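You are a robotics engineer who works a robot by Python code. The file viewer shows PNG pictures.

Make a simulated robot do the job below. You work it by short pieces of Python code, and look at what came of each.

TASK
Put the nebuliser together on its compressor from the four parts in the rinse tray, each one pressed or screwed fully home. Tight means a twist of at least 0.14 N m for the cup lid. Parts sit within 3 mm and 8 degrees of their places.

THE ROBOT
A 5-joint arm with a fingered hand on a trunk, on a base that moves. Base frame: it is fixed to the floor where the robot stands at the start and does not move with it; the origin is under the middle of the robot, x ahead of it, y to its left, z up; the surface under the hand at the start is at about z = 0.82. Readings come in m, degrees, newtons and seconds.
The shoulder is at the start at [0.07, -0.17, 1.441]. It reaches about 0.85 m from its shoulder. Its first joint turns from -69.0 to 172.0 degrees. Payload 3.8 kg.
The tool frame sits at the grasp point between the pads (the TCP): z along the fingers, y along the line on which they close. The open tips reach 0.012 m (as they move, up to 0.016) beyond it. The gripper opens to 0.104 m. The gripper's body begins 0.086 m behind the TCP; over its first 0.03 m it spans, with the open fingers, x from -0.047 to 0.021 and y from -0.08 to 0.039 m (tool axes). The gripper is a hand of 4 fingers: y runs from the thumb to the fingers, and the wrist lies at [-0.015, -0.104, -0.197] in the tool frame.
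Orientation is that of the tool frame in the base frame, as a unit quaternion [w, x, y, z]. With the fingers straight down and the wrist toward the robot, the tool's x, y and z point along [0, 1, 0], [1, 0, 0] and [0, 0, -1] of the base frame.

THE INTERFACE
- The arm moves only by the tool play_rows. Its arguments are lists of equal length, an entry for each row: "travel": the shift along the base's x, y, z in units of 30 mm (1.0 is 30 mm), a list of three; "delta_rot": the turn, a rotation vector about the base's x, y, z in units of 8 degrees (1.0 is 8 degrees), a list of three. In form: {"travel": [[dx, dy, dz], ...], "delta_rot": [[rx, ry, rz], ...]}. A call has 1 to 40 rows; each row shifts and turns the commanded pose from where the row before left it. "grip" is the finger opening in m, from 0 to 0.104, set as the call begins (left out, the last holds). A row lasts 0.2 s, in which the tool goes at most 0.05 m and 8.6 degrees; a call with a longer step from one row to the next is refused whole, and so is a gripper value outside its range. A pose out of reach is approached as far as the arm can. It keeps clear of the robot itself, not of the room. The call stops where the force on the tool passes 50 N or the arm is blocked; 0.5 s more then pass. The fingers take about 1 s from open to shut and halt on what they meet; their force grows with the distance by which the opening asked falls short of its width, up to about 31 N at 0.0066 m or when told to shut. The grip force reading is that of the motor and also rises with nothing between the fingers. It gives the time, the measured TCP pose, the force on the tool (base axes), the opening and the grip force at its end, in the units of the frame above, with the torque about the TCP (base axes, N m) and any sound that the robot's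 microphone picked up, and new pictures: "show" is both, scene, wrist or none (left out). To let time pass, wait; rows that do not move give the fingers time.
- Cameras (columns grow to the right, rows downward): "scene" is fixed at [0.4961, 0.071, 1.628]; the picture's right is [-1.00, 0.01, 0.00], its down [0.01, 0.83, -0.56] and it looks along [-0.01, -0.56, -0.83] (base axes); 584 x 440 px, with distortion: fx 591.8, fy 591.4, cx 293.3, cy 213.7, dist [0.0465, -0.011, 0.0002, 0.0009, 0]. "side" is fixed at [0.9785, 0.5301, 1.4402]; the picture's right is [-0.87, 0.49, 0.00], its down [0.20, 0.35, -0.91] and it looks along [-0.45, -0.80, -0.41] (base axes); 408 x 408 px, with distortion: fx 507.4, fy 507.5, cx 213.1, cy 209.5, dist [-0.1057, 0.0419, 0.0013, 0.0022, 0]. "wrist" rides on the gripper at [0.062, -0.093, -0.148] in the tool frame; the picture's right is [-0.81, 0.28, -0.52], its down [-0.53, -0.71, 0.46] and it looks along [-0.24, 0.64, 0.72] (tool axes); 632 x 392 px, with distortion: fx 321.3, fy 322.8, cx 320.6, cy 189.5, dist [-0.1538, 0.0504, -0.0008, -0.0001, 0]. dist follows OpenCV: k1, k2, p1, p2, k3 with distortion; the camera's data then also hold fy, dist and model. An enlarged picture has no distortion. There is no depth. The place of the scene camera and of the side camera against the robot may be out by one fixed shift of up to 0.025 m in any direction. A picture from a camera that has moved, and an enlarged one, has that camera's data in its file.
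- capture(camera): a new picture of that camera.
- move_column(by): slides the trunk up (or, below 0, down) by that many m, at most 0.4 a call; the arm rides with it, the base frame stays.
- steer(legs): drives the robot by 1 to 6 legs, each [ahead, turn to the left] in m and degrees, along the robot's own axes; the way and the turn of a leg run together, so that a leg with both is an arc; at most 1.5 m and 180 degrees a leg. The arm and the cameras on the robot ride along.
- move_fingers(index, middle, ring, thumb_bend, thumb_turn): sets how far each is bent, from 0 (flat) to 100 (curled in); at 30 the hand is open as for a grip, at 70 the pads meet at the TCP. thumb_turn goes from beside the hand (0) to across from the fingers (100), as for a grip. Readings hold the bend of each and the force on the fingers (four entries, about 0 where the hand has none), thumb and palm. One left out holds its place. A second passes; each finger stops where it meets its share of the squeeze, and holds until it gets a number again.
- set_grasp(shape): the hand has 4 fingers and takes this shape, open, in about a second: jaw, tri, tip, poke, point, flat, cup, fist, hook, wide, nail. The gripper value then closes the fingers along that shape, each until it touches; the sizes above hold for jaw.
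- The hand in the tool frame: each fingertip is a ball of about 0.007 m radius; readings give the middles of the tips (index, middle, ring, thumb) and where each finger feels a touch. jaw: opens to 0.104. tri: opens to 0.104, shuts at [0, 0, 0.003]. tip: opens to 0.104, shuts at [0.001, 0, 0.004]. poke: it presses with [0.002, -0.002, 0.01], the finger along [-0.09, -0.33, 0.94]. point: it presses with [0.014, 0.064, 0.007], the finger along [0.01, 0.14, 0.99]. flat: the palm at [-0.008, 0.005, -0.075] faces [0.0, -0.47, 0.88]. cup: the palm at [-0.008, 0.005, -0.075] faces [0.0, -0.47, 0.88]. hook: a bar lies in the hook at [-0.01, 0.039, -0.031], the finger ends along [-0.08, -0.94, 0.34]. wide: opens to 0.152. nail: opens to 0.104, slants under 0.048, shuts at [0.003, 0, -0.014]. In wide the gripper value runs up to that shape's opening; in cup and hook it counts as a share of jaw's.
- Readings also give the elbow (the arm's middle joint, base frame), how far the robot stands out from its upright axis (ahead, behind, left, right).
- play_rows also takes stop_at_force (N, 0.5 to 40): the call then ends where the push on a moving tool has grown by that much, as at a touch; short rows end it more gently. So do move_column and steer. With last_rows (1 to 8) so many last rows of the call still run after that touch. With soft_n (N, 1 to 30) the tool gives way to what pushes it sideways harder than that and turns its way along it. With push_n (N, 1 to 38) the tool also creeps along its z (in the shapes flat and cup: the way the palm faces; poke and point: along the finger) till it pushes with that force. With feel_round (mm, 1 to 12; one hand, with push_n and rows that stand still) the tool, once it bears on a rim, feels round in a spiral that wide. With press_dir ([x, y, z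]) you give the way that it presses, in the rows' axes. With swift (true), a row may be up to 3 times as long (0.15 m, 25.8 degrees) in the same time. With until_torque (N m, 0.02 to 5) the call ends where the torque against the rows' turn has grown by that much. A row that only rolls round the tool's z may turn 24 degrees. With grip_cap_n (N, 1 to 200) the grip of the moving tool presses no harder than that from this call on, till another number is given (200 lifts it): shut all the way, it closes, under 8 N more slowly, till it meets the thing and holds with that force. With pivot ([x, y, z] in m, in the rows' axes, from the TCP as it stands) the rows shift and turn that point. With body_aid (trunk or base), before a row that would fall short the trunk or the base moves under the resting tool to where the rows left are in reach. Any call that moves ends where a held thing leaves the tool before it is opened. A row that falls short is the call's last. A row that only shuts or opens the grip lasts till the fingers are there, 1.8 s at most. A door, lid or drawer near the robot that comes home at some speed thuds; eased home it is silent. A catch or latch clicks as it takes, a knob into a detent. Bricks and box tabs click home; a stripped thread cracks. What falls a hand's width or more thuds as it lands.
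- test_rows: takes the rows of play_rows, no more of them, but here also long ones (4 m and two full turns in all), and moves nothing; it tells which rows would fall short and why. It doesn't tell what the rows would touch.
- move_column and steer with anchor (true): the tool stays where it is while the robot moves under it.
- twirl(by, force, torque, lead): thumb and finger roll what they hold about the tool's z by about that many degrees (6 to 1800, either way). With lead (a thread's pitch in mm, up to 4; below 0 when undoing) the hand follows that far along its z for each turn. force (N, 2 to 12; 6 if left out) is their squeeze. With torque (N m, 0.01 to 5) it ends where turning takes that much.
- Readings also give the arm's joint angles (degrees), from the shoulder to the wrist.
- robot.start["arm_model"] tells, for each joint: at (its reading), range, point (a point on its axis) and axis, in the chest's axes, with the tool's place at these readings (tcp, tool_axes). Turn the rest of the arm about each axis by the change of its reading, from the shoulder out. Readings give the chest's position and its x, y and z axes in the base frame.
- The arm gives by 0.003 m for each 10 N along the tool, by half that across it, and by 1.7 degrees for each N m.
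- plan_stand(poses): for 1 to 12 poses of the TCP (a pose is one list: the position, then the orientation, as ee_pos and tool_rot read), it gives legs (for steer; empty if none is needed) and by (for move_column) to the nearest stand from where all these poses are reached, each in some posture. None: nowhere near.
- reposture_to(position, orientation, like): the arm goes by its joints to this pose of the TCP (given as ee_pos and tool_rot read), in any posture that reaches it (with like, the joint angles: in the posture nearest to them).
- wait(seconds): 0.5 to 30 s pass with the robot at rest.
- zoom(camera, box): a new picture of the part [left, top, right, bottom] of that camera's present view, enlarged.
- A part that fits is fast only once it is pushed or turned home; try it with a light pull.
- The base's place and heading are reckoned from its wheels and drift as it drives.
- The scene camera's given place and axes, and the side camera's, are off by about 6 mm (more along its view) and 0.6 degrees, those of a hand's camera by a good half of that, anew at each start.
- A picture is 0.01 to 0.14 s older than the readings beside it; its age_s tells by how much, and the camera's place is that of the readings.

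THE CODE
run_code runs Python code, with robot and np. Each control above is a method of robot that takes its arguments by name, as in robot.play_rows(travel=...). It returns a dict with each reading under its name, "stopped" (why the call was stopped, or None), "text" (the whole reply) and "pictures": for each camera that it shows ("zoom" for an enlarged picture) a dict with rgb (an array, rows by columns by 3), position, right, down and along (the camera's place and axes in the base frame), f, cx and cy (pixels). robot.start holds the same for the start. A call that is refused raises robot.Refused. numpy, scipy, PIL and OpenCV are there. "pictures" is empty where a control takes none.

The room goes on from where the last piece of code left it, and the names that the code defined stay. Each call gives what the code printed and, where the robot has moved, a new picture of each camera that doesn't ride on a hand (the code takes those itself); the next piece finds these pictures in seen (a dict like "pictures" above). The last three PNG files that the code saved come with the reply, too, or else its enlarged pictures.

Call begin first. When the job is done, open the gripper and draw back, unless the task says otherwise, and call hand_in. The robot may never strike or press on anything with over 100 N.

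Request:
begin()

```text
The code runs in /workdir/runs/start0.
time_s: 0.0
ee_pos: [0.3475, -0.4874, 0.9811]
tool_rot: [0.0, 0.707, 0.707, 0.0]
wrist_force: [-0.5, -0.2, 0.3]
wrist_torque: [-0.03, 0.02, -0.01]
gripper_width: 0.1035
finger_force: 0.0
shape: jaw
bend: [30.0, 30.0, 30.0, 30.0, 97.0]
finger forces: [0.0, 0.0, 0.1, 0.0, 0.0, 0.1]
fingertips: [[0.0055, 0.0582, 0.0031], [-0.0117, 0.06, 0.0042], [-0.0281, 0.0591, 0.0001], [-0.0001, -0.0585, 0.0026]]
joint angles: [-53.0, 86.6, 0.0, 97.3, 0.0, -7.3, 86.6]
elbow: [0.074, -0.5074, 1.4073]
trunk travel left (down, up): [-0.894, 0.046]
robot x, y, heading: [0.0005, 0.0026, -0.0]
stands out: [0.424, 0.272, 0.309, 0.575]
chest position: [-0.0, 0.0003, 1.4406]
chest axes: [[1.0, 0.0, 0.0], [0.0, 1.0, 0.0003], [0.0, -0.0003, 1.0]]
at 0 s; pictures: scene, side
```

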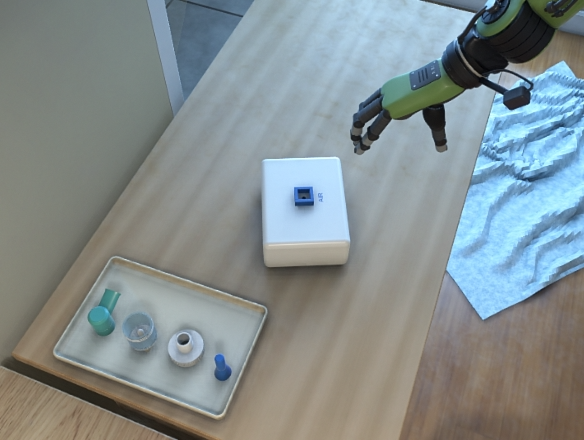

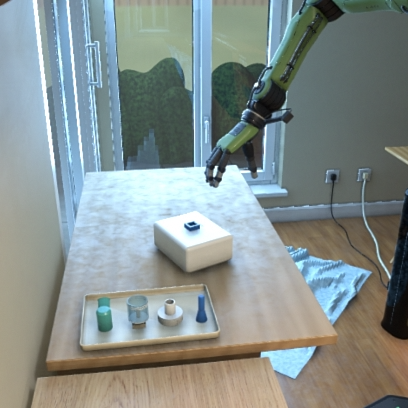

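```python
import numpy as np, cv2
from PIL import Image
print(robot.start.keys())
print(robot.start['arm_model'])
for k,v in robot.start['pictures'].items(): print(k,{a:b for a,b in v.items() if a!='rgb'})
def sv(r,name,key='zoom'):
    Image.fromarray(r['pictures'][key]['rgb']).save(name)
z1=robot.zoom(camera='scene',box=[70,270,170,370]); sv(z1,'a.png')
z2=robot.zoom(camera='scene',box=[150,305,250,405]); sv(z2,'b.png')
z3=robot.zoom(camera='side',box=[85,265,225,350]); sv(z3,'c.png')
print(z1['text']); print({a:b for a,b in z1['pictures']['zoom'].items() if a!='rgb'})
```

```text
dict_keys(['stopped', 'text', 'time_s', 'ee_pos', 'tool_rot', 'wrist_force', 'wrist_torque', 'gripper_width', 'finger_force', 'shape', 'bend', 'finger forces', 'fingertips', 'joint angles', 'elbow', 'trunk travel left (down, up)', 'robot x, y, heading', 'stands out', 'chest position', 'chest axes', 'pictures', 'arm_model'])
{'at': [-53.0, 86.6, 0.0, 97.34, 0.0, -7.35, 86.6], 'range': [[-66.0, 170.0], [-23.0, 147.0], [0.0, 0.0], [2.0, 144.0], [0.0, 0.0], [-115.0, 115.0], [-172.0, 172.0]], 'point': [[0.07, -0.1, 0.0001], [0.07, -0.1691, 0.0001], [0.0652, -0.2708, -0.0035], [0.0717, -0.5081, -0.0356], [0.1273, -0.5259, -0.1111], [0.2436, -0.5013, -0.2629], [0.2767, -0.5014, -0.3068]], 'axis': [[0.0, -1.0, 0.0003], [-0.6018, 0.0002, 0.7986], [0.0, 0.0, 0.0], [0.7972, -0.0591, 0.6008], [0.0, 0.0, 0.0], [0.7972, -0.0591, 0.6008], [0.6018, -0.0003, -0.7986]], 'slides': [False, False, False, False, False, False, False], 'tcp': [0.348, -0.4864, -0.4601], 'tool_axes': [[0.0, 1.0, -0.0003], [1.0, 0.0, 0.0], [0.0, -0.0003, -1.0]]}
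scene {'position': array([0.4961, 0.071 , 1.628 ]), 'right': array([-0.9999,  0.011 ,  0.    ]), 'down': array([ 0.0091,  0.8255, -0.5644]), 'along': array([-0.0062, -0.5644, -0.8255]), 'f': 591.8, 'cx': 293.3, 'cy': 213.7, 'fy': 591.4, 'dist': array([ 0.0465, -0.011 ,  0.0002,  0.0009,  0.    ]), 'model': 'radial', 'age_s': 0.125}
wrist {'position': array([ 0.2555, -0.4261,  1.1272]), 'right': array([ 0.2745, -0.8101,  0.518 ]), 'down': array([-0.7138, -0.5326, -0.4547]), 'along': array([ 0.6443, -0.245 , -0.7244]), 'f': 321.3, 'cx': 320.6, 'cy': 189.5, 'fy': 322.8, 'dist': array([-1.538e-01,  5.040e-02, -8.000e-04, -1.000e-04,  0.000e+00]), 'model': 'radial', 'age_s': 0.033}
side {'position': array([0.9785, 0.5301, 1.4402]), 'right': array([-0.8703,  0.4924,  0.    ]), 'down': array([ 0.2003,  0.3541, -0.9135]), 'along': array([-0.4498, -0.7951, -0.4068]), 'f': 507.4, 'cx': 213.1, 'cy': 209.5, 'fy': 507.5, 'dist': array([-0.1057,  0.0419,  0.0013,  0.0022,  0.    ]), 'model': 'radial', 'age_s': 0.06}
4.44 times; it has an f, cx and cy of its own
{'position': array([0.4961, 0.071 , 1.628 ]), 'right': array([-0.9999,  0.011 ,  0.    ]), 'down': array([ 0.0091,  0.8255, -0.5644]), 'along': array([-0.0062, -0.5644, -0.8255]), 'f': 2629.4, 'cx': 1057.9, 'cy': -248.8, 'age_s': 0.125}
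at 0 s; pictures: a.png, b.png, c.png
```

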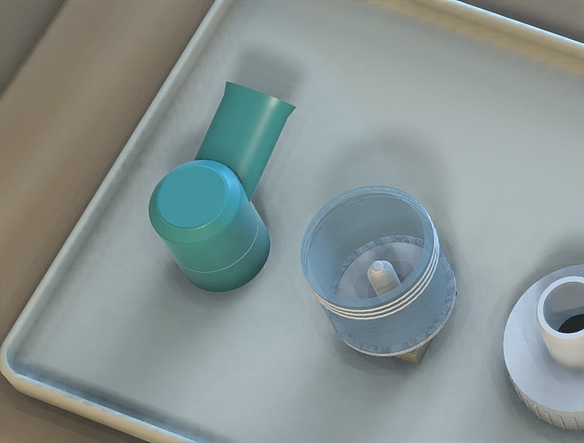

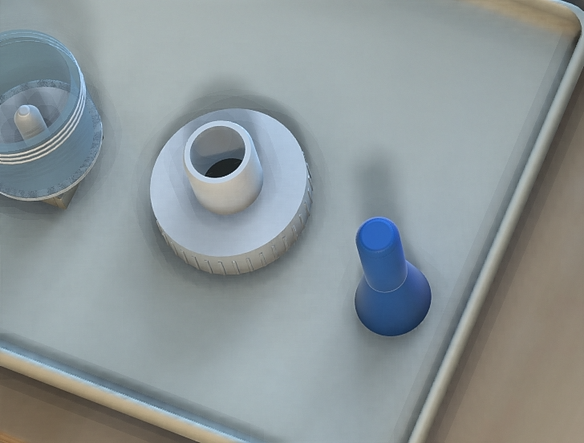

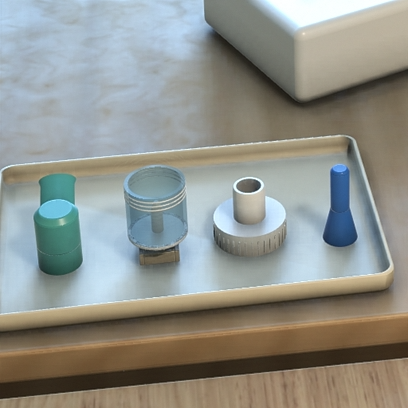

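```python
z4=robot.zoom(camera='scene',box=[255,160,352,233]); sv(z4,'a.png')
z5=robot.zoom(camera='side',box=[160,195,228,263]); sv(z5,'b.png')
z6=robot.zoom(camera='side',box=[90,280,158,348]); sv(z6,'c.png')
```

```text
at 0 s; pictures: a.png, b.png, c.png
```

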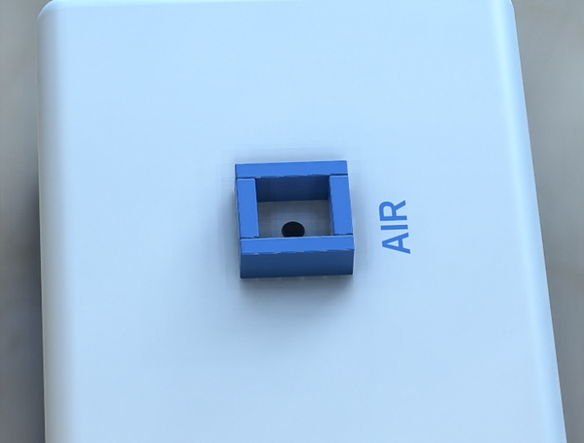

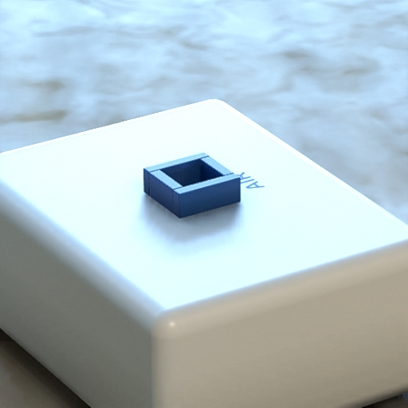

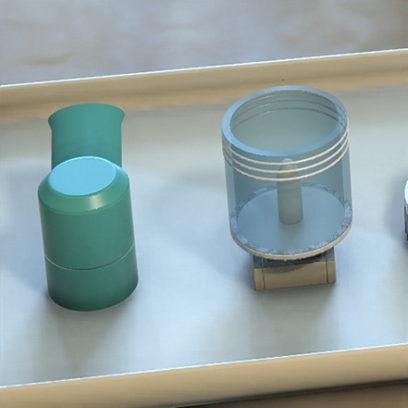

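```python
z7=robot.zoom(camera='side',box=[150,275,218,343]); sv(z7,'a.png')
w=robot.capture(camera='wrist'); sv(w,'b.png','wrist')
print(w['text'])
```

```text
taken
at 0 s; pictures: a.png, b.png
```

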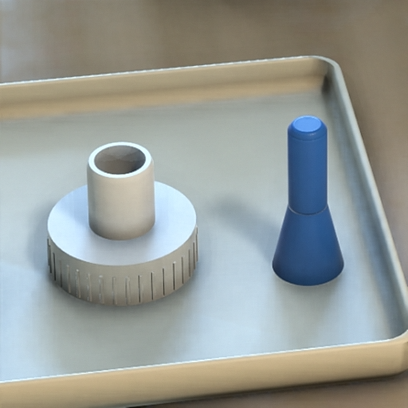

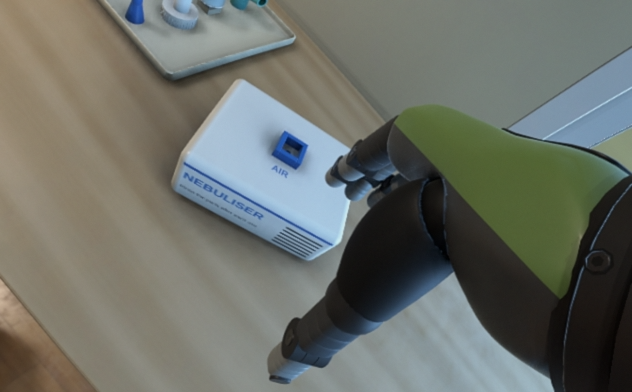

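```python
z8=robot.zoom(camera='wrist',box=[165,150,335,260]); sv(z8,'a.png')
z9=robot.zoom(camera='wrist',box=[240,115,345,180]); sv(z9,'b.png')
z10=robot.zoom(camera='wrist',box=[115,0,275,70]); sv(z10,'c.png')
from scipy.spatial.transform import Rotation as R
def ray(cam,u,v):
    f=cam['f']; fy=cam.get('fy',f)
    if 'dist' in cam and cam['dist'] is not None:
        K=np.array([[f,0,cam['cx']],[0,fy,cam['cy']],[0,0,1.]])
        p=cv2.undistortPointsIter(np.array([[[u,v]]],float),K,np.array(cam['dist'],float),None,None,(3,100,1e-10))[0,0]
    else:
        p=np.array([(u-cam['cx'])/f,(v-cam['cy'])/fy])
    d=np.array(cam['right'])*p[0]+np.array(cam['down'])*p[1]+np.array(cam['along'])
    return np.array(cam['position'],float),d/np.linalg.norm(d)
def onz(cam,u,v,z):
    o,d=ray(cam,u,v); return o+d*(z-o[2])/d[2]
def tri(*obs):
    A=np.zeros((3,3));b=np.zeros(3);rs=[]
    for c,u,v in obs:
        o,d=ray(c,u,v);M=np.eye(3)-np.outer(d,d);A+=M;b+=M@o;rs.append((o,M))
    p=np.linalg.solve(A,b)
    return p,[round(float(np.linalg.norm(M@(p-o))),4) for o,M in rs]
def proj(cam,P):
    P=np.atleast_2d(P)-np.array(cam['position'])
    x=P@np.array(cam['right']);y=P@np.array(cam['down']);z=P@np.array(cam['along'])
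    x=x/z;y=y/z
    if 'dist' in cam:
        k1,k2,p1,p2,k3=cam['dist'];r2=x*x+y*y;s=1+k1*r2+k2*r2**2+k3*r2**3
        x,y=x*s+2*p1*x*y+p2*(r2+2*x*x),y*s+p1*(r2+2*y*y)+2*p2*x*y
    return np.stack([cam['f']*x+cam['cx'],cam.get('fy',cam['f'])*y+cam['cy']],1)
Z=lambda r:r['pictures']['zoom']
np.set_printoptions(precision=4,suppress=True)
print('socket corners')
for a,b in [((235,163),(207,154)),((346,160),(240,174))]: pass
print('mouth top',tri((Z(z1),192,196),(Z(z6),84,176)))
print('cup top',tri((Z(z1),370,247),(Z(z6),285,124)))
print('nozzle top',tri((Z(z1),377,268),(Z(z6),287,161)))
print('lid top',tri((Z(z2),217,151),(Z(z7),120,160)))
print('baffle top',tri((Z(z2),377,234),(Z(z7),307,125)))
print('socket top',tri((Z(z4),294,206),(Z(z5),192,173)))
```

```text
socket corners
mouth top (array([ 0.764 , -0.2828,  0.8662]), [0.0007, 0.0007])
cup top (array([ 0.702 , -0.259 ,  0.8798]), [0.0006, 0.0006])
nozzle top (array([ 0.7027, -0.2581,  0.866 ]), [0.0007, 0.0007])
lid top (array([ 0.641 , -0.2438,  0.8669]), [0.0014, 0.0014])
baffle top (array([ 0.5883, -0.2106,  0.8829]), [0.0018, 0.0018])
socket top (array([ 0.4757, -0.4592,  0.9075]), [0.0019, 0.0019])
at 0 s; pictures: a.png, b.png, c.png
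```

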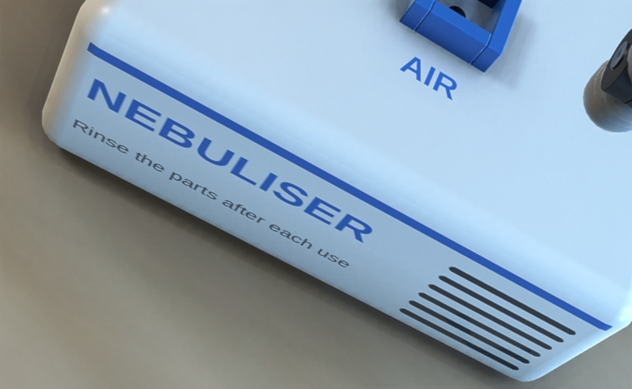

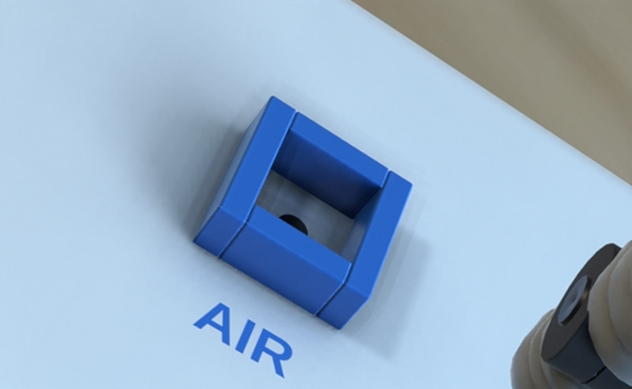

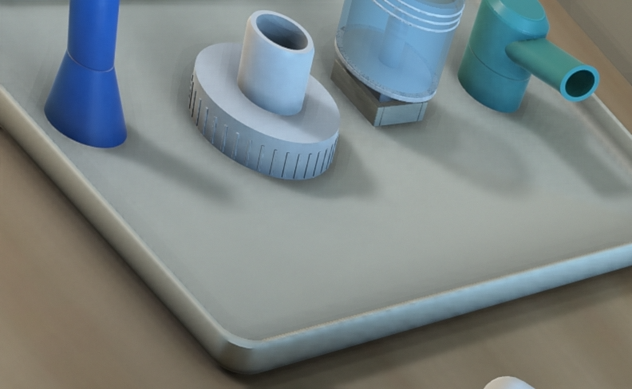

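```python
AM=robot.start['arm_model']
AT=np.array(AM['at']);PT=np.array(AM['point']);AX=np.array(AM['axis']);RG=np.array(AM['range'])
IDX=[0,1,3,5,6]
T0=np.eye(4);T0[:3,3]=AM['tcp'];T0[:3,:3]=np.array(AM['tool_axes']).T
def fk(q5,full=False):
    T=np.eye(4);pts=[]
    for j,q in zip(IDX,q5):
        a=AX[j]/np.linalg.norm(AX[j]);Rm=R.from_rotvec(a*np.radians(q-AT[j])).as_matrix()
        pts.append(T[:3,:3]@PT[j]+T[:3,3])
        M=np.eye(4);M[:3,:3]=Rm;M[:3,3]=PT[j]-Rm@PT[j];T=T@M
    return (T@T0,pts) if full else T@T0
from scipy.optimize import least_squares
Rdown=np.array([[0,1,0],[1,0,0],[0,0,-1.]]).T
def Ry(yaw): return R.from_euler('z',yaw,degrees=True).as_matrix()@Rdown
def ik(p,Rm,q0=None,h0=1.44):
    q0=AT[IDX] if q0 is None else q0
    def res(x):
        T=fk(x[:5]);return np.r_[(T[:3,3]+[0,0,x[5]]-p)*10,R.from_matrix(T[:3,:3]@Rm.T).as_rotvec()]
    s=least_squares(res,np.r_[np.clip(q0,RG[IDX,0]+.1,RG[IDX,1]-.1),min(h0,1.48)],bounds=(np.r_[RG[IDX,0],0.55],np.r_[RG[IDX,1],1.486]),x_scale=[30]*5+[.1])
    return s.x,np.linalg.norm(s.fun)
for name,p in dict(sock=[0.4757,-0.459,0.95],cup=[0.702,-0.259,0.87],baf=[0.588,-0.21,0.87],mouth=[0.764,-0.283,0.86]).items():
    print(name)
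    for yaw in range(-90,121,15):
        x,e=ik(np.array(p),Ry(yaw)); print(yaw,x.round(2),round(e,4))
sc=robot.start['pictures']['scene']
for uv in [(500,90),(445,270),(405,438),(255,0),(12,355),(175,115)]: print(uv,onz(sc,*uv,0.82))
print(robot.test_rows(travel=[[0,0,1]]*3,delta_rot=[[0,0,0]]*3)['text'])
print(robot.test_rows(travel=[[1,1,0]]*8,delta_rot=[[0,0,0]]*8)['text'])
print(robot.test_rows(travel=[[0,0,0]]*8,delta_rot=[[0,0,1]]*8)['text'])
```

```text
sock
-90 [  20.7    36.71   99.46 -115.     77.85    1.28] 0.0398
-75 [ 12.11  35.53  97.51 -98.39  70.83   1.35] 0.0
-60 [-66.   123.49 104.3  -39.11 172.     1.35] 0.3387
-45 [-66.   124.71 102.68 -35.5  162.42   1.35] 0.1922
-30 [-66.   125.9  100.21 -29.6  151.65   1.35] 0.0542
-15 [-59.28 120.5   99.52 -19.93 133.01   1.33] 0.0
0 [-53.   114.68  96.78  -6.78 114.69   1.31] 0.0
15 [-50.13 112.9   91.91   7.83 101.13   1.3 ] 0.0
30 [-48.83 113.88  86.12  23.1   90.38   1.28] 0.0
45 [-48.26 116.69  79.79  38.66  81.17   1.25] 0.0
60 [-48.07 120.7   72.95  54.37  72.63   1.21] 0.0
75 [-48.29 125.51  65.35  70.24  64.11   1.16] 0.0
90 [-49.48 130.75  56.57  86.05  54.84   1.12] 0.0
105 [-54.91 135.24  48.57  97.1   42.24   1.1 ] 0.0
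120 [-66.   138.66  43.42  99.29  26.13   1.16] 0.005
cup
-90 [-34.41 147.   103.94 -19.63 172.     0.97] 1.5318
-75 [-33.74 147.   102.79 -16.16 172.     0.97] 1.3332
-60 [-32.91 147.   101.72 -12.87 172.     0.96] 1.1556
-45 [-31.95 147.   100.72  -9.73 172.     0.95] 1.0103
-30 [-30.9  147.    99.78  -6.73 172.     0.94] 0.9131
-15 [-29.64 147.    99.06  -4.12 170.34   0.93] 0.8795
0 [-27.99 147.    99.09  -2.56 160.65   0.92] 0.895
15 [-26.64 147.    99.03  -0.57 150.73   0.92] 0.9461
30 [-25.61 147.    98.93   1.78 140.11   0.91] 1.0259
45 [-24.91 147.    98.81   4.53 128.15   0.91] 1.1244
60 [-24.58 147.    98.67   7.84 113.87   0.92] 1.2305
75 [-24.79 147.    98.44  11.99  95.82   0.92] 1.3314
90 [-25.85 147.    97.84  17.32  73.04   0.94] 1.4121
105 [-27.88 147.    96.52  23.19  48.8    0.95] 1.4612
120 [-30.34 147.    94.67  28.31  27.69   0.96] 1.4819
baf
-90 [  36.2     8.24   84.58 -115.     83.52    1.22] 0.5348
-75 [-35.12 147.   122.57 -29.76 172.     1.04] 1.1854
-60 [-33.64 147.   121.24 -25.17 172.     1.03] 0.9721
-45 [-31.72 147.   119.8  -20.19 172.     1.02] 0.7804
-30 [-29.21 147.   118.14 -14.52 172.     1.  ] 0.6285
-15 [-25.64 147.   116.75  -9.13 166.54   0.98] 0.539
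0 [-22.16 147.   115.64  -4.36 156.59   0.96] 0.4937
15 [-19.65 147.   114.56   0.09 146.7    0.94] 0.5015
30 [-18.08 147.   113.66   4.12 136.34   0.93] 0.5609
45 [-17.32 147.   112.92   7.95 124.95   0.93] 0.6546
60 [-17.29 147.   112.26  11.87 111.89   0.93] 0.7626
75 [-18.   147.   111.59  16.18  96.41   0.94] 0.8684
90 [-19.56 147.   110.69  21.11  78.04   0.95] 0.958
105 [-21.96 147.   109.33  26.56  57.79   0.97] 1.0217
120 [-24.85 147.   107.5   31.85  38.16   0.99] 1.0592
mouth
-90 [-35.63 147.    94.5  -15.55 172.     0.93] 1.6921
-75 [-35.27 147.    93.69 -12.99 172.     0.93] 1.5205
-60 [-34.81 147.    92.97 -10.63 172.     0.92] 1.3744
-45 [-34.28 147.    92.33  -8.43 172.     0.92] 1.263
-30 [-33.68 147.    91.75  -6.38 172.     0.91] 1.1961
-15 [-33.02 147.    91.23  -4.46 172.     0.91] 1.1815
0 [-31.83 147.    91.39  -3.36 164.31   0.9 ] 1.2131
15 [-30.69 147.    91.62  -2.01 154.66   0.9 ] 1.2728
30 [-29.71 147.    91.79  -0.23 144.2    0.9 ] 1.3551
45 [-28.93 147.    91.94   2.05 132.21   0.9 ] 1.4529
60 [-28.4  147.    92.07   5.   117.41   0.9 ] 1.5573
75 [-28.3  147.    92.14   9.08  97.43   0.91] 1.6562
90 [-29.14 147.    91.74  14.89  69.92   0.92] 1.7316
105 [-31.11 147.    90.36  21.08  42.14   0.93] 1.7695
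120 [-33.4  147.    88.49  25.83  20.46   0.94] 1.7782
(500, 90) [ 0.0918 -0.7639  0.82  ]
(445, 270) [ 0.2566 -0.3733  0.82  ]
(405, 438) [ 0.3483 -0.1251  0.82  ]
(255, 0) [ 0.5675 -1.0471  0.82  ]
(12, 355) [ 0.8889 -0.2447  0.82  ]
(175, 115) [ 0.7078 -0.7066  0.82  ]
would fall short: row 1, 2, 3 (row 1: the arm can't take that pose from this posture; short by 0.03 m and 0.0 degrees; no clear posture reaches the last pose from here; with body_aid the robot looks for a place from which the rows are in reach)
fingertips at the last pose, as now bent (base frame): [[0.406, -0.481, 1.068], [0.407, -0.498, 1.067], [0.407, -0.515, 1.071], [0.289, -0.487, 1.069]]
would fall short: row 1, 2, 3, 4, 5, 6, 7, 8 (row 1: the arm can't take that pose from this posture; short by 0.04 m and 0.0 degrees; no clear posture reaches the last pose from here; it does with the tool turned by [-11.0, -11.0, 0.0] degrees about the base axes; with body_aid the robot looks for a place from which the rows are in reach)
fingertips at the last pose, as now bent (base frame): [[0.646, -0.241, 0.978], [0.647, -0.258, 0.977], [0.647, -0.275, 0.981], [0.529, -0.247, 0.979]]
would fall short: row 2, 3, 4, 5, 6, 7, 8 (row 2: the arm can't take that pose from this posture; short by 0.002 m and 8.0 degrees; no clear posture reaches the last pose from here; it does with the tool turned by [-28.0, -10.0, 0.0] degrees about the base axes; with body_aid the robot looks for a place from which the rows are in reach)
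fingertips at the last pose, as now bent (base frame): [[0.368, -0.432, 0.978], [0.384, -0.439, 0.977], [0.399, -0.446, 0.981], [0.322, -0.54, 0.979]]
at 0 s; pictures: scene, side
```

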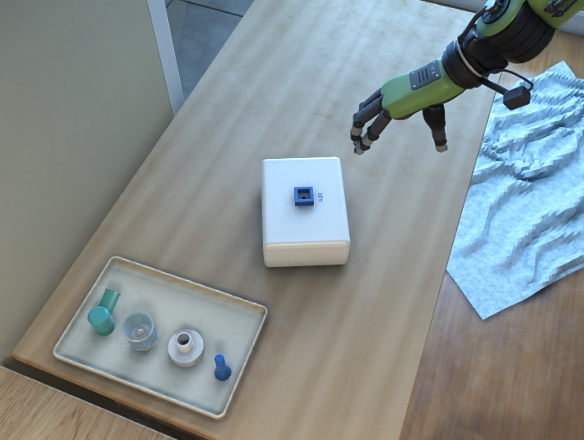

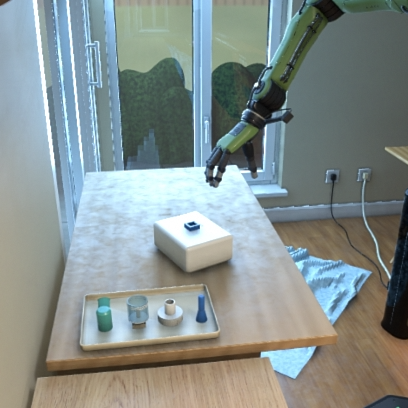

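```python
import time
def ikall(p,Rm):
    sols=[]
    for q0,h in [([-53,86.6,97,-7,86],1.4),([10,20,90,-60,20],1.3),([30,0,60,-60,0],1.2),([-10,10,100,-40,0],1.3),([0,50,80,-50,70],1.3),([50,10,40,-50,0],1.2),([30,-10,60,-60,-20],1.2)]:
        x,e=ik(np.array(p),Rm,np.array(q0,float),h)
        if e<2e-3 and not any(np.abs(x[:5]-s[:5]).max()<1 for s in sols): sols.append(x)
    return sols
t=time.time()
for name,p in dict(sock=[0.4757,-0.459,0.95],cup=[0.702,-0.259,0.87]).items():
    print(name)
    for yaw in range(-70,31,10):
        print(yaw,[s.round(2).tolist() for s in ikall(p,Ry(yaw))])
print(time.time()-t)
def TR(tr,dr): 
    r=robot.test_rows(travel=tr,delta_rot=dr); return r['text'].split('\n')[0]
print(TR([[0,0,-0.3]]*20,[[0,0,0]]*20))
print(TR([[0,0,0.1]]*20,[[0,0,0]]*20))
print(TR([[0.3,0,0]]*20,[[0,0,0]]*20))
print(TR([[0,0.3,0]]*20,[[0,0,0]]*20))
print(TR([[0,0,0]]*20,[[0,0,-.3]]*20))
print(TR([[0,0,0]]*20,[[0,0,.3]]*20))
```

```text
sock
-70 [[9.12, 34.54, 94.43, -90.05, 68.52, 1.38]]
-60 [[5.49, 32.31, 86.37, -73.48, 62.17, 1.44]]
-50 []
-40 []
-30 []
-20 [[-62.73, 123.61, 99.48, -23.78, 140.66, 1.34]]
-10 [[-56.62, 118.02, 98.98, -15.78, 126.21, 1.33]]
0 [[-53.0, 114.68, 96.78, -6.78, 114.69, 1.31]]
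10 [[-50.84, 113.13, 93.67, 2.86, 105.26, 1.3]]
20 [[-49.58, 112.97, 90.06, 12.87, 97.31, 1.29]]
30 [[-48.83, 113.88, 86.12, 23.1, 90.38, 1.28]]
cup
-70 []
-60 []
-50 []
-40 []
-30 []
-20 []
-10 []
0 []
10 []
20 []
30 []
12.396295309066772
would fall short: row 1, 2, 3, 4, 5, 6, 7, 8, 9, 10, 11, 12, 13, 14, 15, 16, 17, 18, 19, 20 (row 1: the arm can't take that pose from this posture; short by 0.008 m and 0.0 degrees; no clear posture reaches the last pose from here; with body_aid the robot looks for a place from which the rows are in reach)
would fall short: row 2, 4, 6, 8, 10, 12, 14, 16, 18, 20 (row 2: the arm can't take that pose from this posture; short by 0.005 m and 0.0 degrees; no clear posture reaches the last pose from here; with body_aid the robot looks for a place from which the rows are in reach)
would fall short: row 1, 2, 3, 4, 5, 6, 7, 8, 9, 10, 11, 12, 13, 14, 15, 16, 17, 18, 19, 20 (row 1: the arm can't take that pose from this posture; short by 0.008 m and 0.0 degrees; no clear posture reaches the last pose from here; with body_aid the robot looks for a place from which the rows are in reach)
would fall short: row 4, 6, 8, 10, 12, 14, 16, 17, 18, 19, 20 (row 4: the arm can't take that pose from this posture; short by 0.01 m and 0.0 degrees; no clear posture reaches the last pose from here; it does with the tool turned by [-21.0, 21.0, 0.0] degrees about the base axes; with body_aid the robot looks for a place from which the rows are in reach)
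every row is in reach
every row is in reach
at 0 s; pictures: scene, side
```

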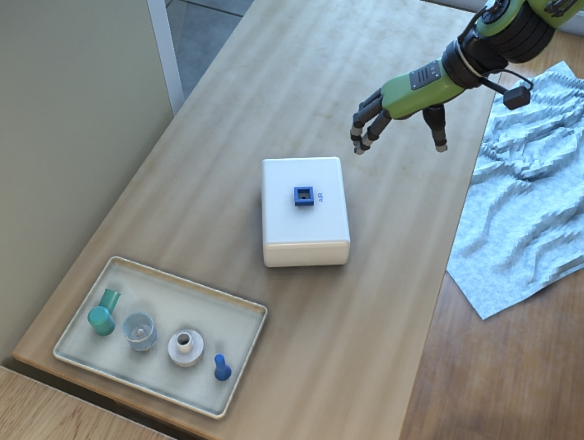

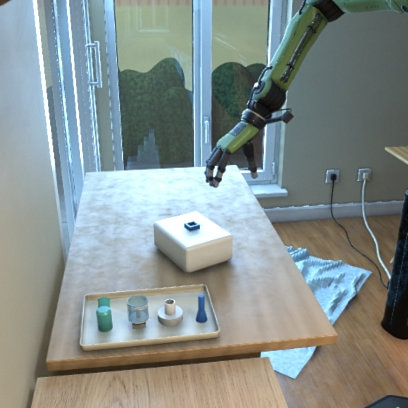

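```python
p=np.array([0.3475,-0.4874,0.9811])
q=AT[IDX]
for yaw in list(range(0,61,10)):
    x,e=ik(p,Ry(yaw),q,1.44); q=x[:5]; print(yaw,x.round(3),round(e,4))
q=AT[IDX]
for yaw in list(range(0,-91,-10)):
    x,e=ik(p,Ry(yaw),q,1.44); q=x[:5]; print(yaw,x.round(3),round(e,4))
for s in (.3,.5,.7,1,-.5,-1,3,-3):
    print(s,TR([[0,0,0]]*12,[[0,0,s]]*12))
print(TR([[0,0,0]]*40,[[0,0,.3]]*40))
def quat(Rm):
    x,y,z,w=R.from_matrix(Rm).as_quat(); return [float(w),float(x),float(y),float(z)]
for yaw in (-60,-30,0,30):
    r=robot.plan_stand(poses=[[0.702,-0.259,0.87]+quat(Ry(yaw))]); print(yaw,r['text'])
```

```text
0 [-53.001  86.501  97.12   -7.116  86.512   1.442] 0.0
10 [-53.617  88.124  93.608   2.398  80.108   1.438] 0.0
20 [-54.577  90.559  90.236  11.647  74.374   1.431] 0.0
30 [-55.757  93.512  86.974  20.577  68.94    1.422] 0.0
40 [-57.126  96.809  83.803  29.132  63.571   1.411] 0.0
50 [-58.705 100.343  80.712  37.241  58.1     1.4  ] 0.0
60 [-60.557 104.041  77.693  44.812  52.393   1.388] 0.0
0 [-53.001  86.501  97.12   -7.116  86.512   1.442] 0.0
-10 [-53.026  86.223 100.802 -16.81   94.229   1.441] 0.0
-20 [-54.333  88.25  104.607 -26.487 104.43    1.436] 0.0
-30 [-58.167  94.082 108.085 -35.639 119.045   1.43 ] 0.0
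-40 [-66.    104.55  109.762 -43.238 139.555   1.43 ] 0.004
-50 [-66.    103.923 111.963 -48.752 147.063   1.424] 0.0844
-60 [-66.    103.221 113.714 -53.075 154.389   1.419] 0.1714
-70 [-66.    102.433 115.04  -56.251 161.599   1.414] 0.2632
-80 [-66.    101.56  115.974 -58.34  168.781   1.411] 0.3581
-90 [-64.76   99.172 117.135 -60.411 172.      1.407] 0.4593
0.3 every row is in reach
0.5 would fall short: row 3, 5, 7, 9, 11 (row 3: the arm can't take that pose from this posture; short by 0.002 m and 4.0 degrees; no clear posture reaches the last pose from here; with body_aid the robot looks for a place from which the rows are in reach)
0.7 would fall short: row 11, 12 (row 11: the arm can't take that pose from this posture; short by 0.002 m and 3.0 degrees; no clear posture reaches the last pose from here; it does with the tool turned by [-28.0, -11.0, 0.0] degrees about the base axes; with body_aid the robot looks for a place from which the rows are in reach)
1 would fall short: row 2, 3, 4, 5, 6, 7, 8, 9, 10, 11, 12 (row 2: the arm can't take that pose from this posture; short by 0.002 m and 8.0 degrees; no clear posture reaches the last pose from here; it does with the tool turned by [-19.0, -23.0, 0.0] degrees about the base axes; with body_aid the robot looks for a place from which the rows are in reach)
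-0.5 would fall short: row 5, 7, 9, 11 (row 5: the arm can't take that pose from this posture; short by 0.003 m and 4.0 degrees; no clear posture reaches the last pose from here; it does with the base -0.3 m ahead and 0.0 to the left and the trunk moved by -0.3; it does with the tool turned by [30.0, -2.0, 0.0] degrees about the base axes; with body_aid the robot looks for a place from which the rows are in reach)
-1 would fall short: row 3, 4, 5, 6, 7, 9, 10, 11, 12 (row 3: the arm can't take that pose from this posture; short by 0.002 m and 8.0 degrees; no clear posture reaches the last pose from here; it does with the tool turned by [2.0, 15.0, 0.0] degrees about the base axes; with body_aid the robot looks for a place from which the rows are in reach)
3 would fall short: row 1, 2, 3, 4, 5, 6, 7, 8, 9, 10, 11, 12 (row 1: the arm can't take that pose from this posture; short by 0.002 m and 16.0 degrees; no clear posture reaches the last pose from here; with body_aid the robot looks for a place from which the rows are in reach)
-3 would fall short: row 1, 2, 3, 4, 5, 6, 7, 8, 9, 10, 11, 12 (row 1: the arm can't take that pose from this posture; short by 0.002 m and 8.0 degrees; no clear posture reaches the last pose from here; it does with the tool turned by [-27.0, -14.0, 0.0] degrees about the base axes; with body_aid the robot looks for a place from which the rows are in reach)
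every row is in reach
-60 legs: [[0.0, 26.6], [0.3354, 0.0], [0.0, -26.6]]
by: -0.1
-30 legs: [[0.0, 26.6], [0.1677, 0.0], [0.0, -26.6]]
by: -0.1
0 legs: [[0.075, 0.0], [0.0, 15.0]]
by: -0.2
30 legs: [[0.0, -90.0], [0.225, 0.0], [0.0, 120.0]]
by: -0.3
at 0 s; pictures: scene, side
```

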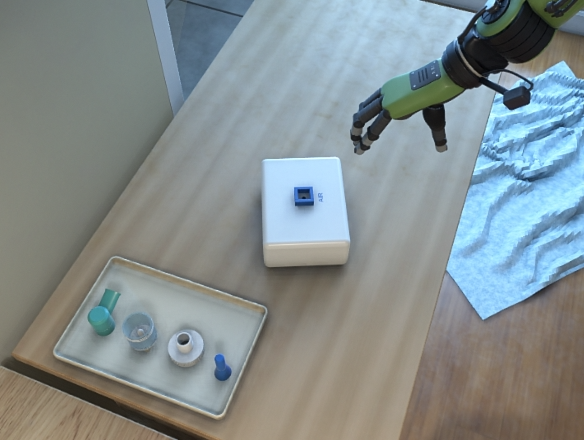

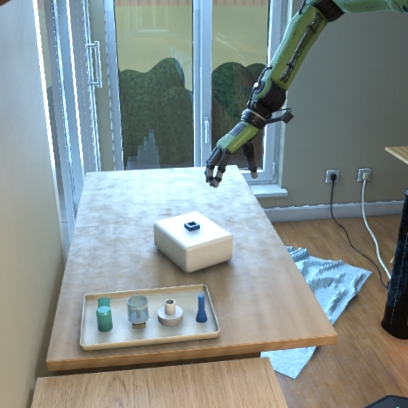

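```python
def rot(r):
    w,x,y,z=r['tool_rot']; return R.from_quat([x,y,z,w]).as_matrix()
def yt(Rm):
    tilt=np.degrees(np.arccos(np.clip(-Rm[2,2],-1,1))); yaw=np.degrees(np.arctan2(Rm[1,1],Rm[0,1])); return round(float(yaw),1),round(float(tilt),1)
last=robot.start
def st(r,pr=True):
    global last; last=r
    if pr: print('t',r['time_s'],'p',np.array(r['ee_pos']),'yaw,tilt',yt(rot(r)),'F',r['wrist_force'],'T',r['wrist_torque'],'w',r['gripper_width'],'ff',r['finger_force'],'q',[r['joint angles'][i] for i in IDX],'chest',r['chest position'],'base',r['robot x, y, heading'],'stop',r['stopped'])
    return r
r=st(robot.play_rows(travel=[[0,0,0.1]]*6,delta_rot=[[0,0,0]]*6)); print(r['text'])
def iky(p,h,q0,yaw0,Rrel=np.eye(3)):
    def res(x):
        T=fk(x[:5]);return np.r_[(T[:3,3]+[0,0,h]-p)*10,R.from_matrix(T[:3,:3]@(Ry(x[5])@Rrel).T).as_rotvec()]
    s=least_squares(res,np.r_[np.clip(q0,RG[IDX,0]+.1,RG[IDX,1]-.1),yaw0],bounds=(np.r_[RG[IDX,0],-400],np.r_[RG[IDX,1],400]),x_scale=30)
    return s.x,np.linalg.norm(s.fun)
for name,p in dict(sock=[0.4757,-0.459,0.95],cup=[0.702,-0.259,0.87],baf=[0.588,-0.21,0.87],mouth=[0.764,-0.283,0.86]).items():
    print(name)
    for h in (1.0,1.1,1.2,1.3,1.4):
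        x,e=iky(np.array(p),h,np.array([20,15,80,-60,20.]),-20); print(h,x.round(1),round(e,4))
```

```text
t 0.7 p [ 0.3489 -0.4884  0.9816] yaw,tilt (0.0, 0.0) F [-0.6, 0.1, 0.1] T [0.01, -0.03, 0.0] w 0.1035 ff 0.1 q [-53.0, 87.0, 97.2, -7.2, 87.0] chest [0.0001, 0.0003, 1.4406] base [0.0005, 0.0026, -0.0] stop None
time_s: 0.7
ee_pos: [0.3489, -0.4884, 0.9816]
tool_rot: [0.0, 0.707, 0.707, 0.0]
wrist_force: [-0.6, 0.1, 0.1]
wrist_torque: [0.01, -0.03, 0.0]
gripper_width: 0.1035
finger_force: 0.1
shape: jaw
bend: [30.0, 30.0, 30.0, 30.0, 97.0]
finger forces: [0.0, 0.1, 0.0, 0.1, 0.0, 0.1]
fingertips: [[0.0055, 0.0582, 0.0031], [-0.0117, 0.06, 0.0042], [-0.0281, 0.0591, 0.0001], [-0.0001, -0.0585, 0.0026]]
joint angles: [-53.0, 87.0, 0.0, 97.2, 0.0, -7.2, 87.0]
elbow: [0.0758, -0.5087, 1.4052]
out of reach, approached as far as the arm can: row 2 (row 2: the arm can't take that pose from this posture; short by 0.005 m and 0.0 degrees)
joints allow a turn about the tool's z of: [10.0, 0.0]
trunk travel left (down, up): [-0.894, 0.046]
robot x, y, heading: [0.0005, 0.0026, -0.0]
stands out: [0.426, 0.272, 0.309, 0.575]
chest position: [0.0001, 0.0003, 1.4406]
chest axes: [[1.0, 0.0, -0.0001], [0.0, 1.0, 0.0003], [0.0001, -0.0003, 1.0]]
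sock
1.0 [  38.3   48.3  123.9 -115.    36.3  -51.8] 0.537
1.1 [  27.3   46.1  120.9 -115.    47.8  -58.2] 0.3528
1.2 [  21.7   41.4  111.7 -115.    60.2  -70.1] 0.136
1.3 [  16.7   36.7  100.6 -108.2   72.3  -80.3] 0.0
1.4 [  7.6  33.9  92.2 -84.8  66.7 -66.8] 0.0
cup
1.0 [  63.9    9.9   73.  -100.5    7.3  -14.8] 0.0
1.1 [ 52.6   9.8  74.1 -90.6   9.9 -15.8] 0.0
1.2 [ 44.6   9.3  68.5 -77.   11.1 -15.5] 0.0
1.3 [ 41.2   8.6  54.5 -59.5  10.7 -14.3] 0.0
1.4 [ 52.4   7.6  11.  -26.2   7.7 -12.1] 0.0182
baf
1.0 [  46.6    7.2  113.3 -115.     6.5   -9.8] 0.1605
1.1 [  37.4    7.1  108.3 -109.2    9.4  -11.8] 0.0
1.2 [ 26.1   6.7 103.4 -93.   10.1 -11.1] 0.0
1.3 [ 19.    6.1  92.5 -75.    9.6  -9.7] 0.0
1.4 [ 17.2   5.3  74.9 -55.5   8.4  -8.3] 0.0
mouth
1.0 [ 75.4  10.6  43.6 -82.3   4.4 -13.8] 0.0
1.1 [ 65.3  10.3  44.5 -73.4   7.2 -15.2] 0.0
1.2 [ 61.3   9.8  32.7 -57.6   7.9 -14.9] 0.0
1.3 [ 61.    9.3  11.1 -30.4   7.6 -13.8] 0.1183
1.4 [ 50.6   8.7  11.  -11.7   8.5 -12.3] 0.4896
at 1 s; pictures: scene, side
```

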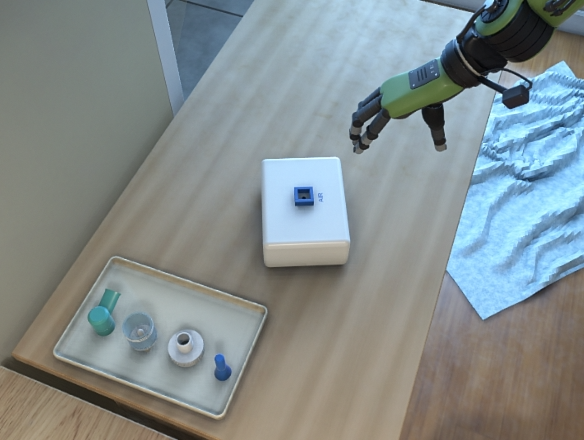

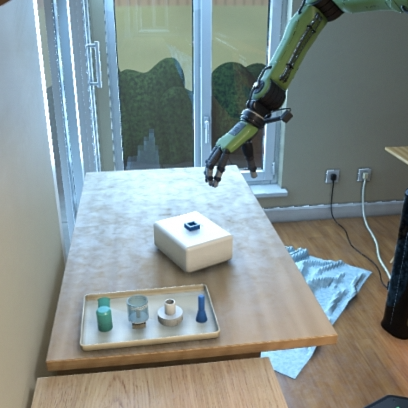

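```python
LOG=[]
def st(r,pr=True):
    global last; last=r
    LOG.append({k:r[k] for k in ('ee_pos','tool_rot','joint angles','chest position','chest axes','wrist_force','time_s')})
    if pr: print('t',r['time_s'],'p',np.array(r['ee_pos']),'yaw,tilt',yt(rot(r)),'F',r['wrist_force'],'T',r['wrist_torque'],'w',r['gripper_width'],'ff',r['finger_force'],'q',[r['joint angles'][i] for i in IDX],'h',r['chest position'][2],'stop',r['stopped'])
    for l in r['text'].split('\n'):
        if any(k in l for k in ('reach','sound','hear','click','thud','crack','slip','left the')): print('   !!',l)
    return r
def Q(r=None): r=r or last; return np.array(r['joint angles'])[IDX]
def CH(r=None):
    r=r or last; T=np.eye(4); T[:3,:3]=R.from_matrix(np.array(r['chest axes']).T).as_matrix(); T[:3,3]=r['chest position']; return T
def POSE(r=None):
    r=r or last; T=np.eye(4); T[:3,:3]=rot(r); T[:3,3]=r['ee_pos']; return T
def wfk(q): return CH()@fk(q)
def rows_from(Ts):
    tr=[];dr=[]
    for a,b in zip(Ts[:-1],Ts[1:]):
        tr.append(((b[:3,3]-a[:3,3])/0.03).tolist()); dr.append((np.degrees(R.from_matrix(b[:3,:3]@a[:3,:3].T).as_rotvec())/8).tolist())
    return tr,dr
ENV=np.array([[x,y,z,1] for x in(-.047,.024) for y in(-.068,.074) for z in(.012,-.129)]+[[0.062,-0.093,-0.148,1],[-.015,-.104,-.197,1]])
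def jpath(q1,n,q0=None):
    q0=Q() if q0 is None else q0
    return [wfk(q0+(q1-q0)*s) for s in np.linspace(0,1,n+1)]
print(wfk(Q())[:3,3],last['ee_pos'])
x,e=iky(np.array([0.62,-0.27,1.08]),1.4406,np.array([20,15,80,-60,20.]),-20); print(x,e)
for T in jpath(x[:5],12): print(T[:3,3],yt(T[:3,:3]),(T@ENV.T)[2].min().round(3))
sd=robot.start['pictures']['side']
# height of the wooden top beside the table
o,d1=ray(sc,0,366);_,d2=ray(sc,170,439);n=np.cross(d1,d2)
for uv in [(37,378),(266,358)]:
    o2,d=ray(sd,*uv); print(o2+d*((o-o2)@n)/(d@n))
```

```text
[ 0.3499 -0.4867  0.9817] [0.3489, -0.4884, 0.9816]
[ 28.738   12.3003  90.4955 -84.1936  18.106  -20.6185] 1.6132271814735544e-14
[ 0.3499 -0.4867  0.9817] (0.0, 0.0) 0.97
[ 0.3727 -0.5118  0.9903] (-4.6, 7.5) 0.969
[ 0.3911 -0.5313  0.9966] (-9.3, 13.4) 0.969
[ 0.4069 -0.5437  0.9998] (-14.1, 17.6) 0.967
[ 0.4219 -0.548   0.9998] (-18.9, 20.0) 0.965
[ 0.4382 -0.5433  0.9976] (-23.5, 20.8) 0.962
[ 0.4572 -0.529   0.9945] (-27.4, 20.0) 0.959
[ 0.4798 -0.5052  0.9929] (-30.2, 18.0) 0.96
[ 0.506  -0.4722  0.995 ] (-31.7, 15.0) 0.965
[ 0.535  -0.4308  1.0032] (-31.6, 11.3) 0.978
[ 0.5653 -0.3822  1.0193] (-29.8, 7.4) 0.999
[ 0.5945 -0.3279  1.0448] (-26.1, 3.5) 1.029
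[ 0.6201 -0.2696  1.0799] (-20.6, 0.0) 1.068
[ 0.9135 -0.2388  0.7915]
[ 0.5216 -0.0755  0.7992]
at 1 s; pictures: none, as the robot has not moved
```

```python
def play(Ts,**kw):
    tr,dr=rows_from(Ts)
    return robot.play_rows(travel=tr,delta_rot=dr,**kw)
def gojoint(q1,step=0.015,ang=3.,pr=True,**kw):
    q1=np.array(q1,float)
    Ts=jpath(q1,40)
    L=sum(np.linalg.norm(b[:3,3]-a[:3,3]) for a,b in zip(Ts[:-1],Ts[1:]))
    A=np.abs(q1-Q()).max()
    n=int(min(40,max(2,np.ceil(L/step),np.ceil(A/ang))))
    Ts=jpath(q1,n); Ts[0]=POSE()
    return st(play(Ts,**kw),pr)
st(robot.move_column(by=0.03))
Ts=jpath(x[:5],30); Ts[0]=POSE()
print(TR(*rows_from(Ts)))
r=gojoint(x[:5])
print(wfk(Q())[:3,3])
w=robot.capture(camera='wrist'); sv(w,'a.png','wrist')
```

```text
t 1.8 p [ 0.3494 -0.4881  1.0125] yaw,tilt (0.0, 0.1) F [-0.9, 0.3, 0.2] T [0.0, 0.0, 0.0] w 0.1035 ff 0.1 q [-53.1, 87.0, 97.3, -7.2, 87.0] h 1.4711 stop None
every row is in reach
t 8.6 p [ 0.6191 -0.2686  1.1094] yaw,tilt (-20.6, 0.3) F [-0.7, -0.3, 0.0] T [-0.02, 0.01, 0.01] w 0.1035 ff 0.0 q [28.5, 12.2, 90.9, -84.7, 18.1] h 1.4713 stop None
[ 0.6175 -0.2695  1.1098]
at 9 s; pictures: scene, side, a.png
```

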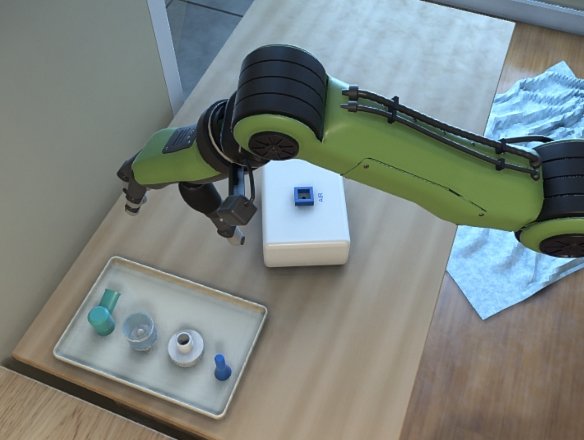

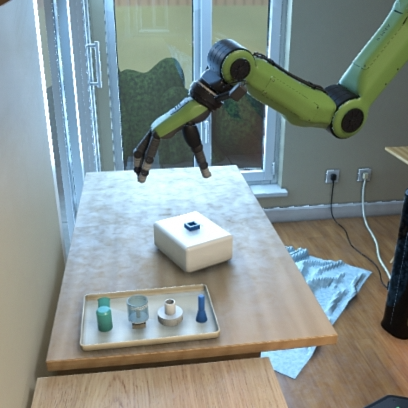

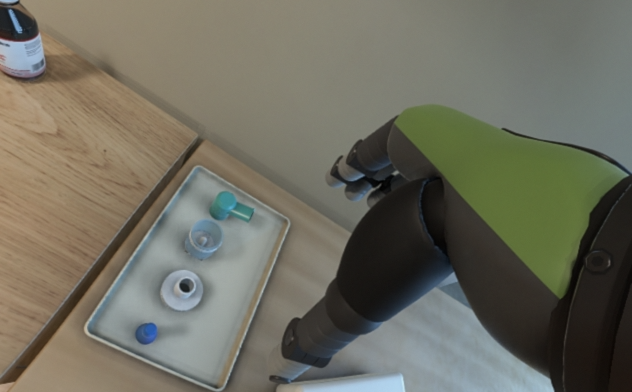

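```python
VIEWS={}
def zoomat(cam,P,half,name=None,key=None):
    c=robot.capture(camera=cam)['pictures'][cam] if cam=='wrist' else robot.start['pictures'][cam]
    u,v=proj(c,np.array(P,float))[0]; H,W=c['rgb'].shape[:2]; hv=half*H/W
    u=np.clip(u,half,W-half);v=np.clip(v,hv,H-hv)
    z=robot.zoom(camera=cam,box=[float(u-half),float(v-hv),float(u+half),float(v+hv)])
    d=dict(Z(z)); d['pose']=POSE(); d['cam']=cam
    if name: Image.fromarray(d['rgb']).save(name)
    if key: VIEWS[key]=d
    return d
zoomat('wrist',[0.69,-0.26,0.855],100,'a.png','w1')
st(robot.move_column(by=-0.15))
zoomat('wrist',[0.702,-0.259,0.85],60,'b.png','w2cup')
w=robot.capture(camera='wrist'); sv(w,'c.png','wrist'); VIEWS['w2']=dict(w['pictures']['wrist'],pose=POSE(),cam='wrist')
```

```text
t 10.9 p [ 0.6171 -0.269   0.9607] yaw,tilt (-20.6, 0.2) F [0.3, 0.9, 0.2] T [0.0, -0.02, 0.04] w 0.1035 ff 0.0 q [28.5, 12.2, 91.0, -84.7, 18.2] h 1.3217 stop None
at 11 s; pictures: scene, side, a.png, b.png, c.png
```

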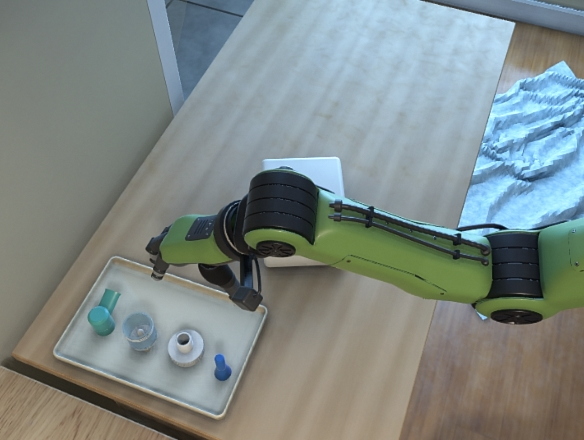

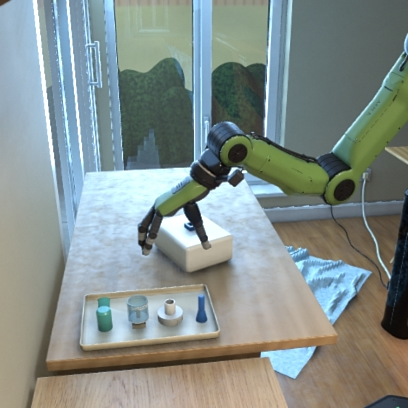

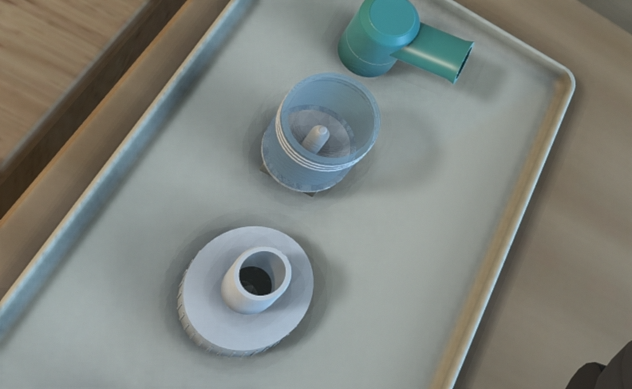

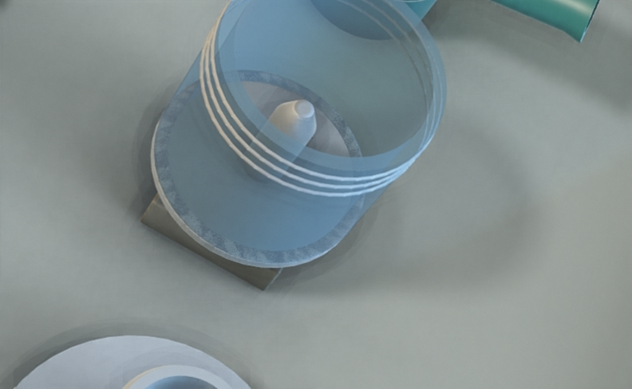

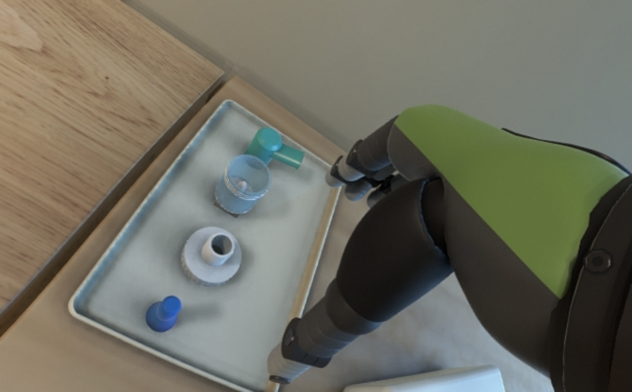

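```python
zoomat('wrist',[0.641,-0.2438,0.845],60,'a.png','w2lid')
zoomat('wrist',[0.588,-0.2106,0.855],60,'b.png','w2baf')
zoomat('wrist',[0.764,-0.29,0.85],60,'c.png','w2mouth')
P0=POSE(robot.start)
for k,z,c in [('s1',z1,'scene'),('s2',z2,'scene'),('s4',z4,'scene'),('d5',z5,'side'),('d6',z6,'side'),('d7',z7,'side'),('w0sock',z9,'wrist'),('w0tray',z10,'wrist')]:
    VIEWS[k]=dict(Z(z),pose=P0,cam=c)
for k in ('w0sock','w1','w2cup'):
    v=VIEWS[k];T=v['pose'];print(k,T[:3,:3].T@(v['position']-T[:3,3]),T[:3,:3].T@v['along'],T[:3,:3].T@v['right'])
```

```text
w0sock [ 0.0613 -0.092  -0.1461] [-0.245   0.6443  0.7244] [-0.8101  0.2745 -0.518 ]
w1 [ 0.0608 -0.0932 -0.1463] [-0.2452  0.6447  0.7241] [-0.8098  0.2746 -0.5185]
w2cup [ 0.0612 -0.0913 -0.1467] [-0.2419  0.6437  0.7259] [-0.811   0.2765 -0.5156]
at 11 s; pictures: a.png, b.png, c.png
```

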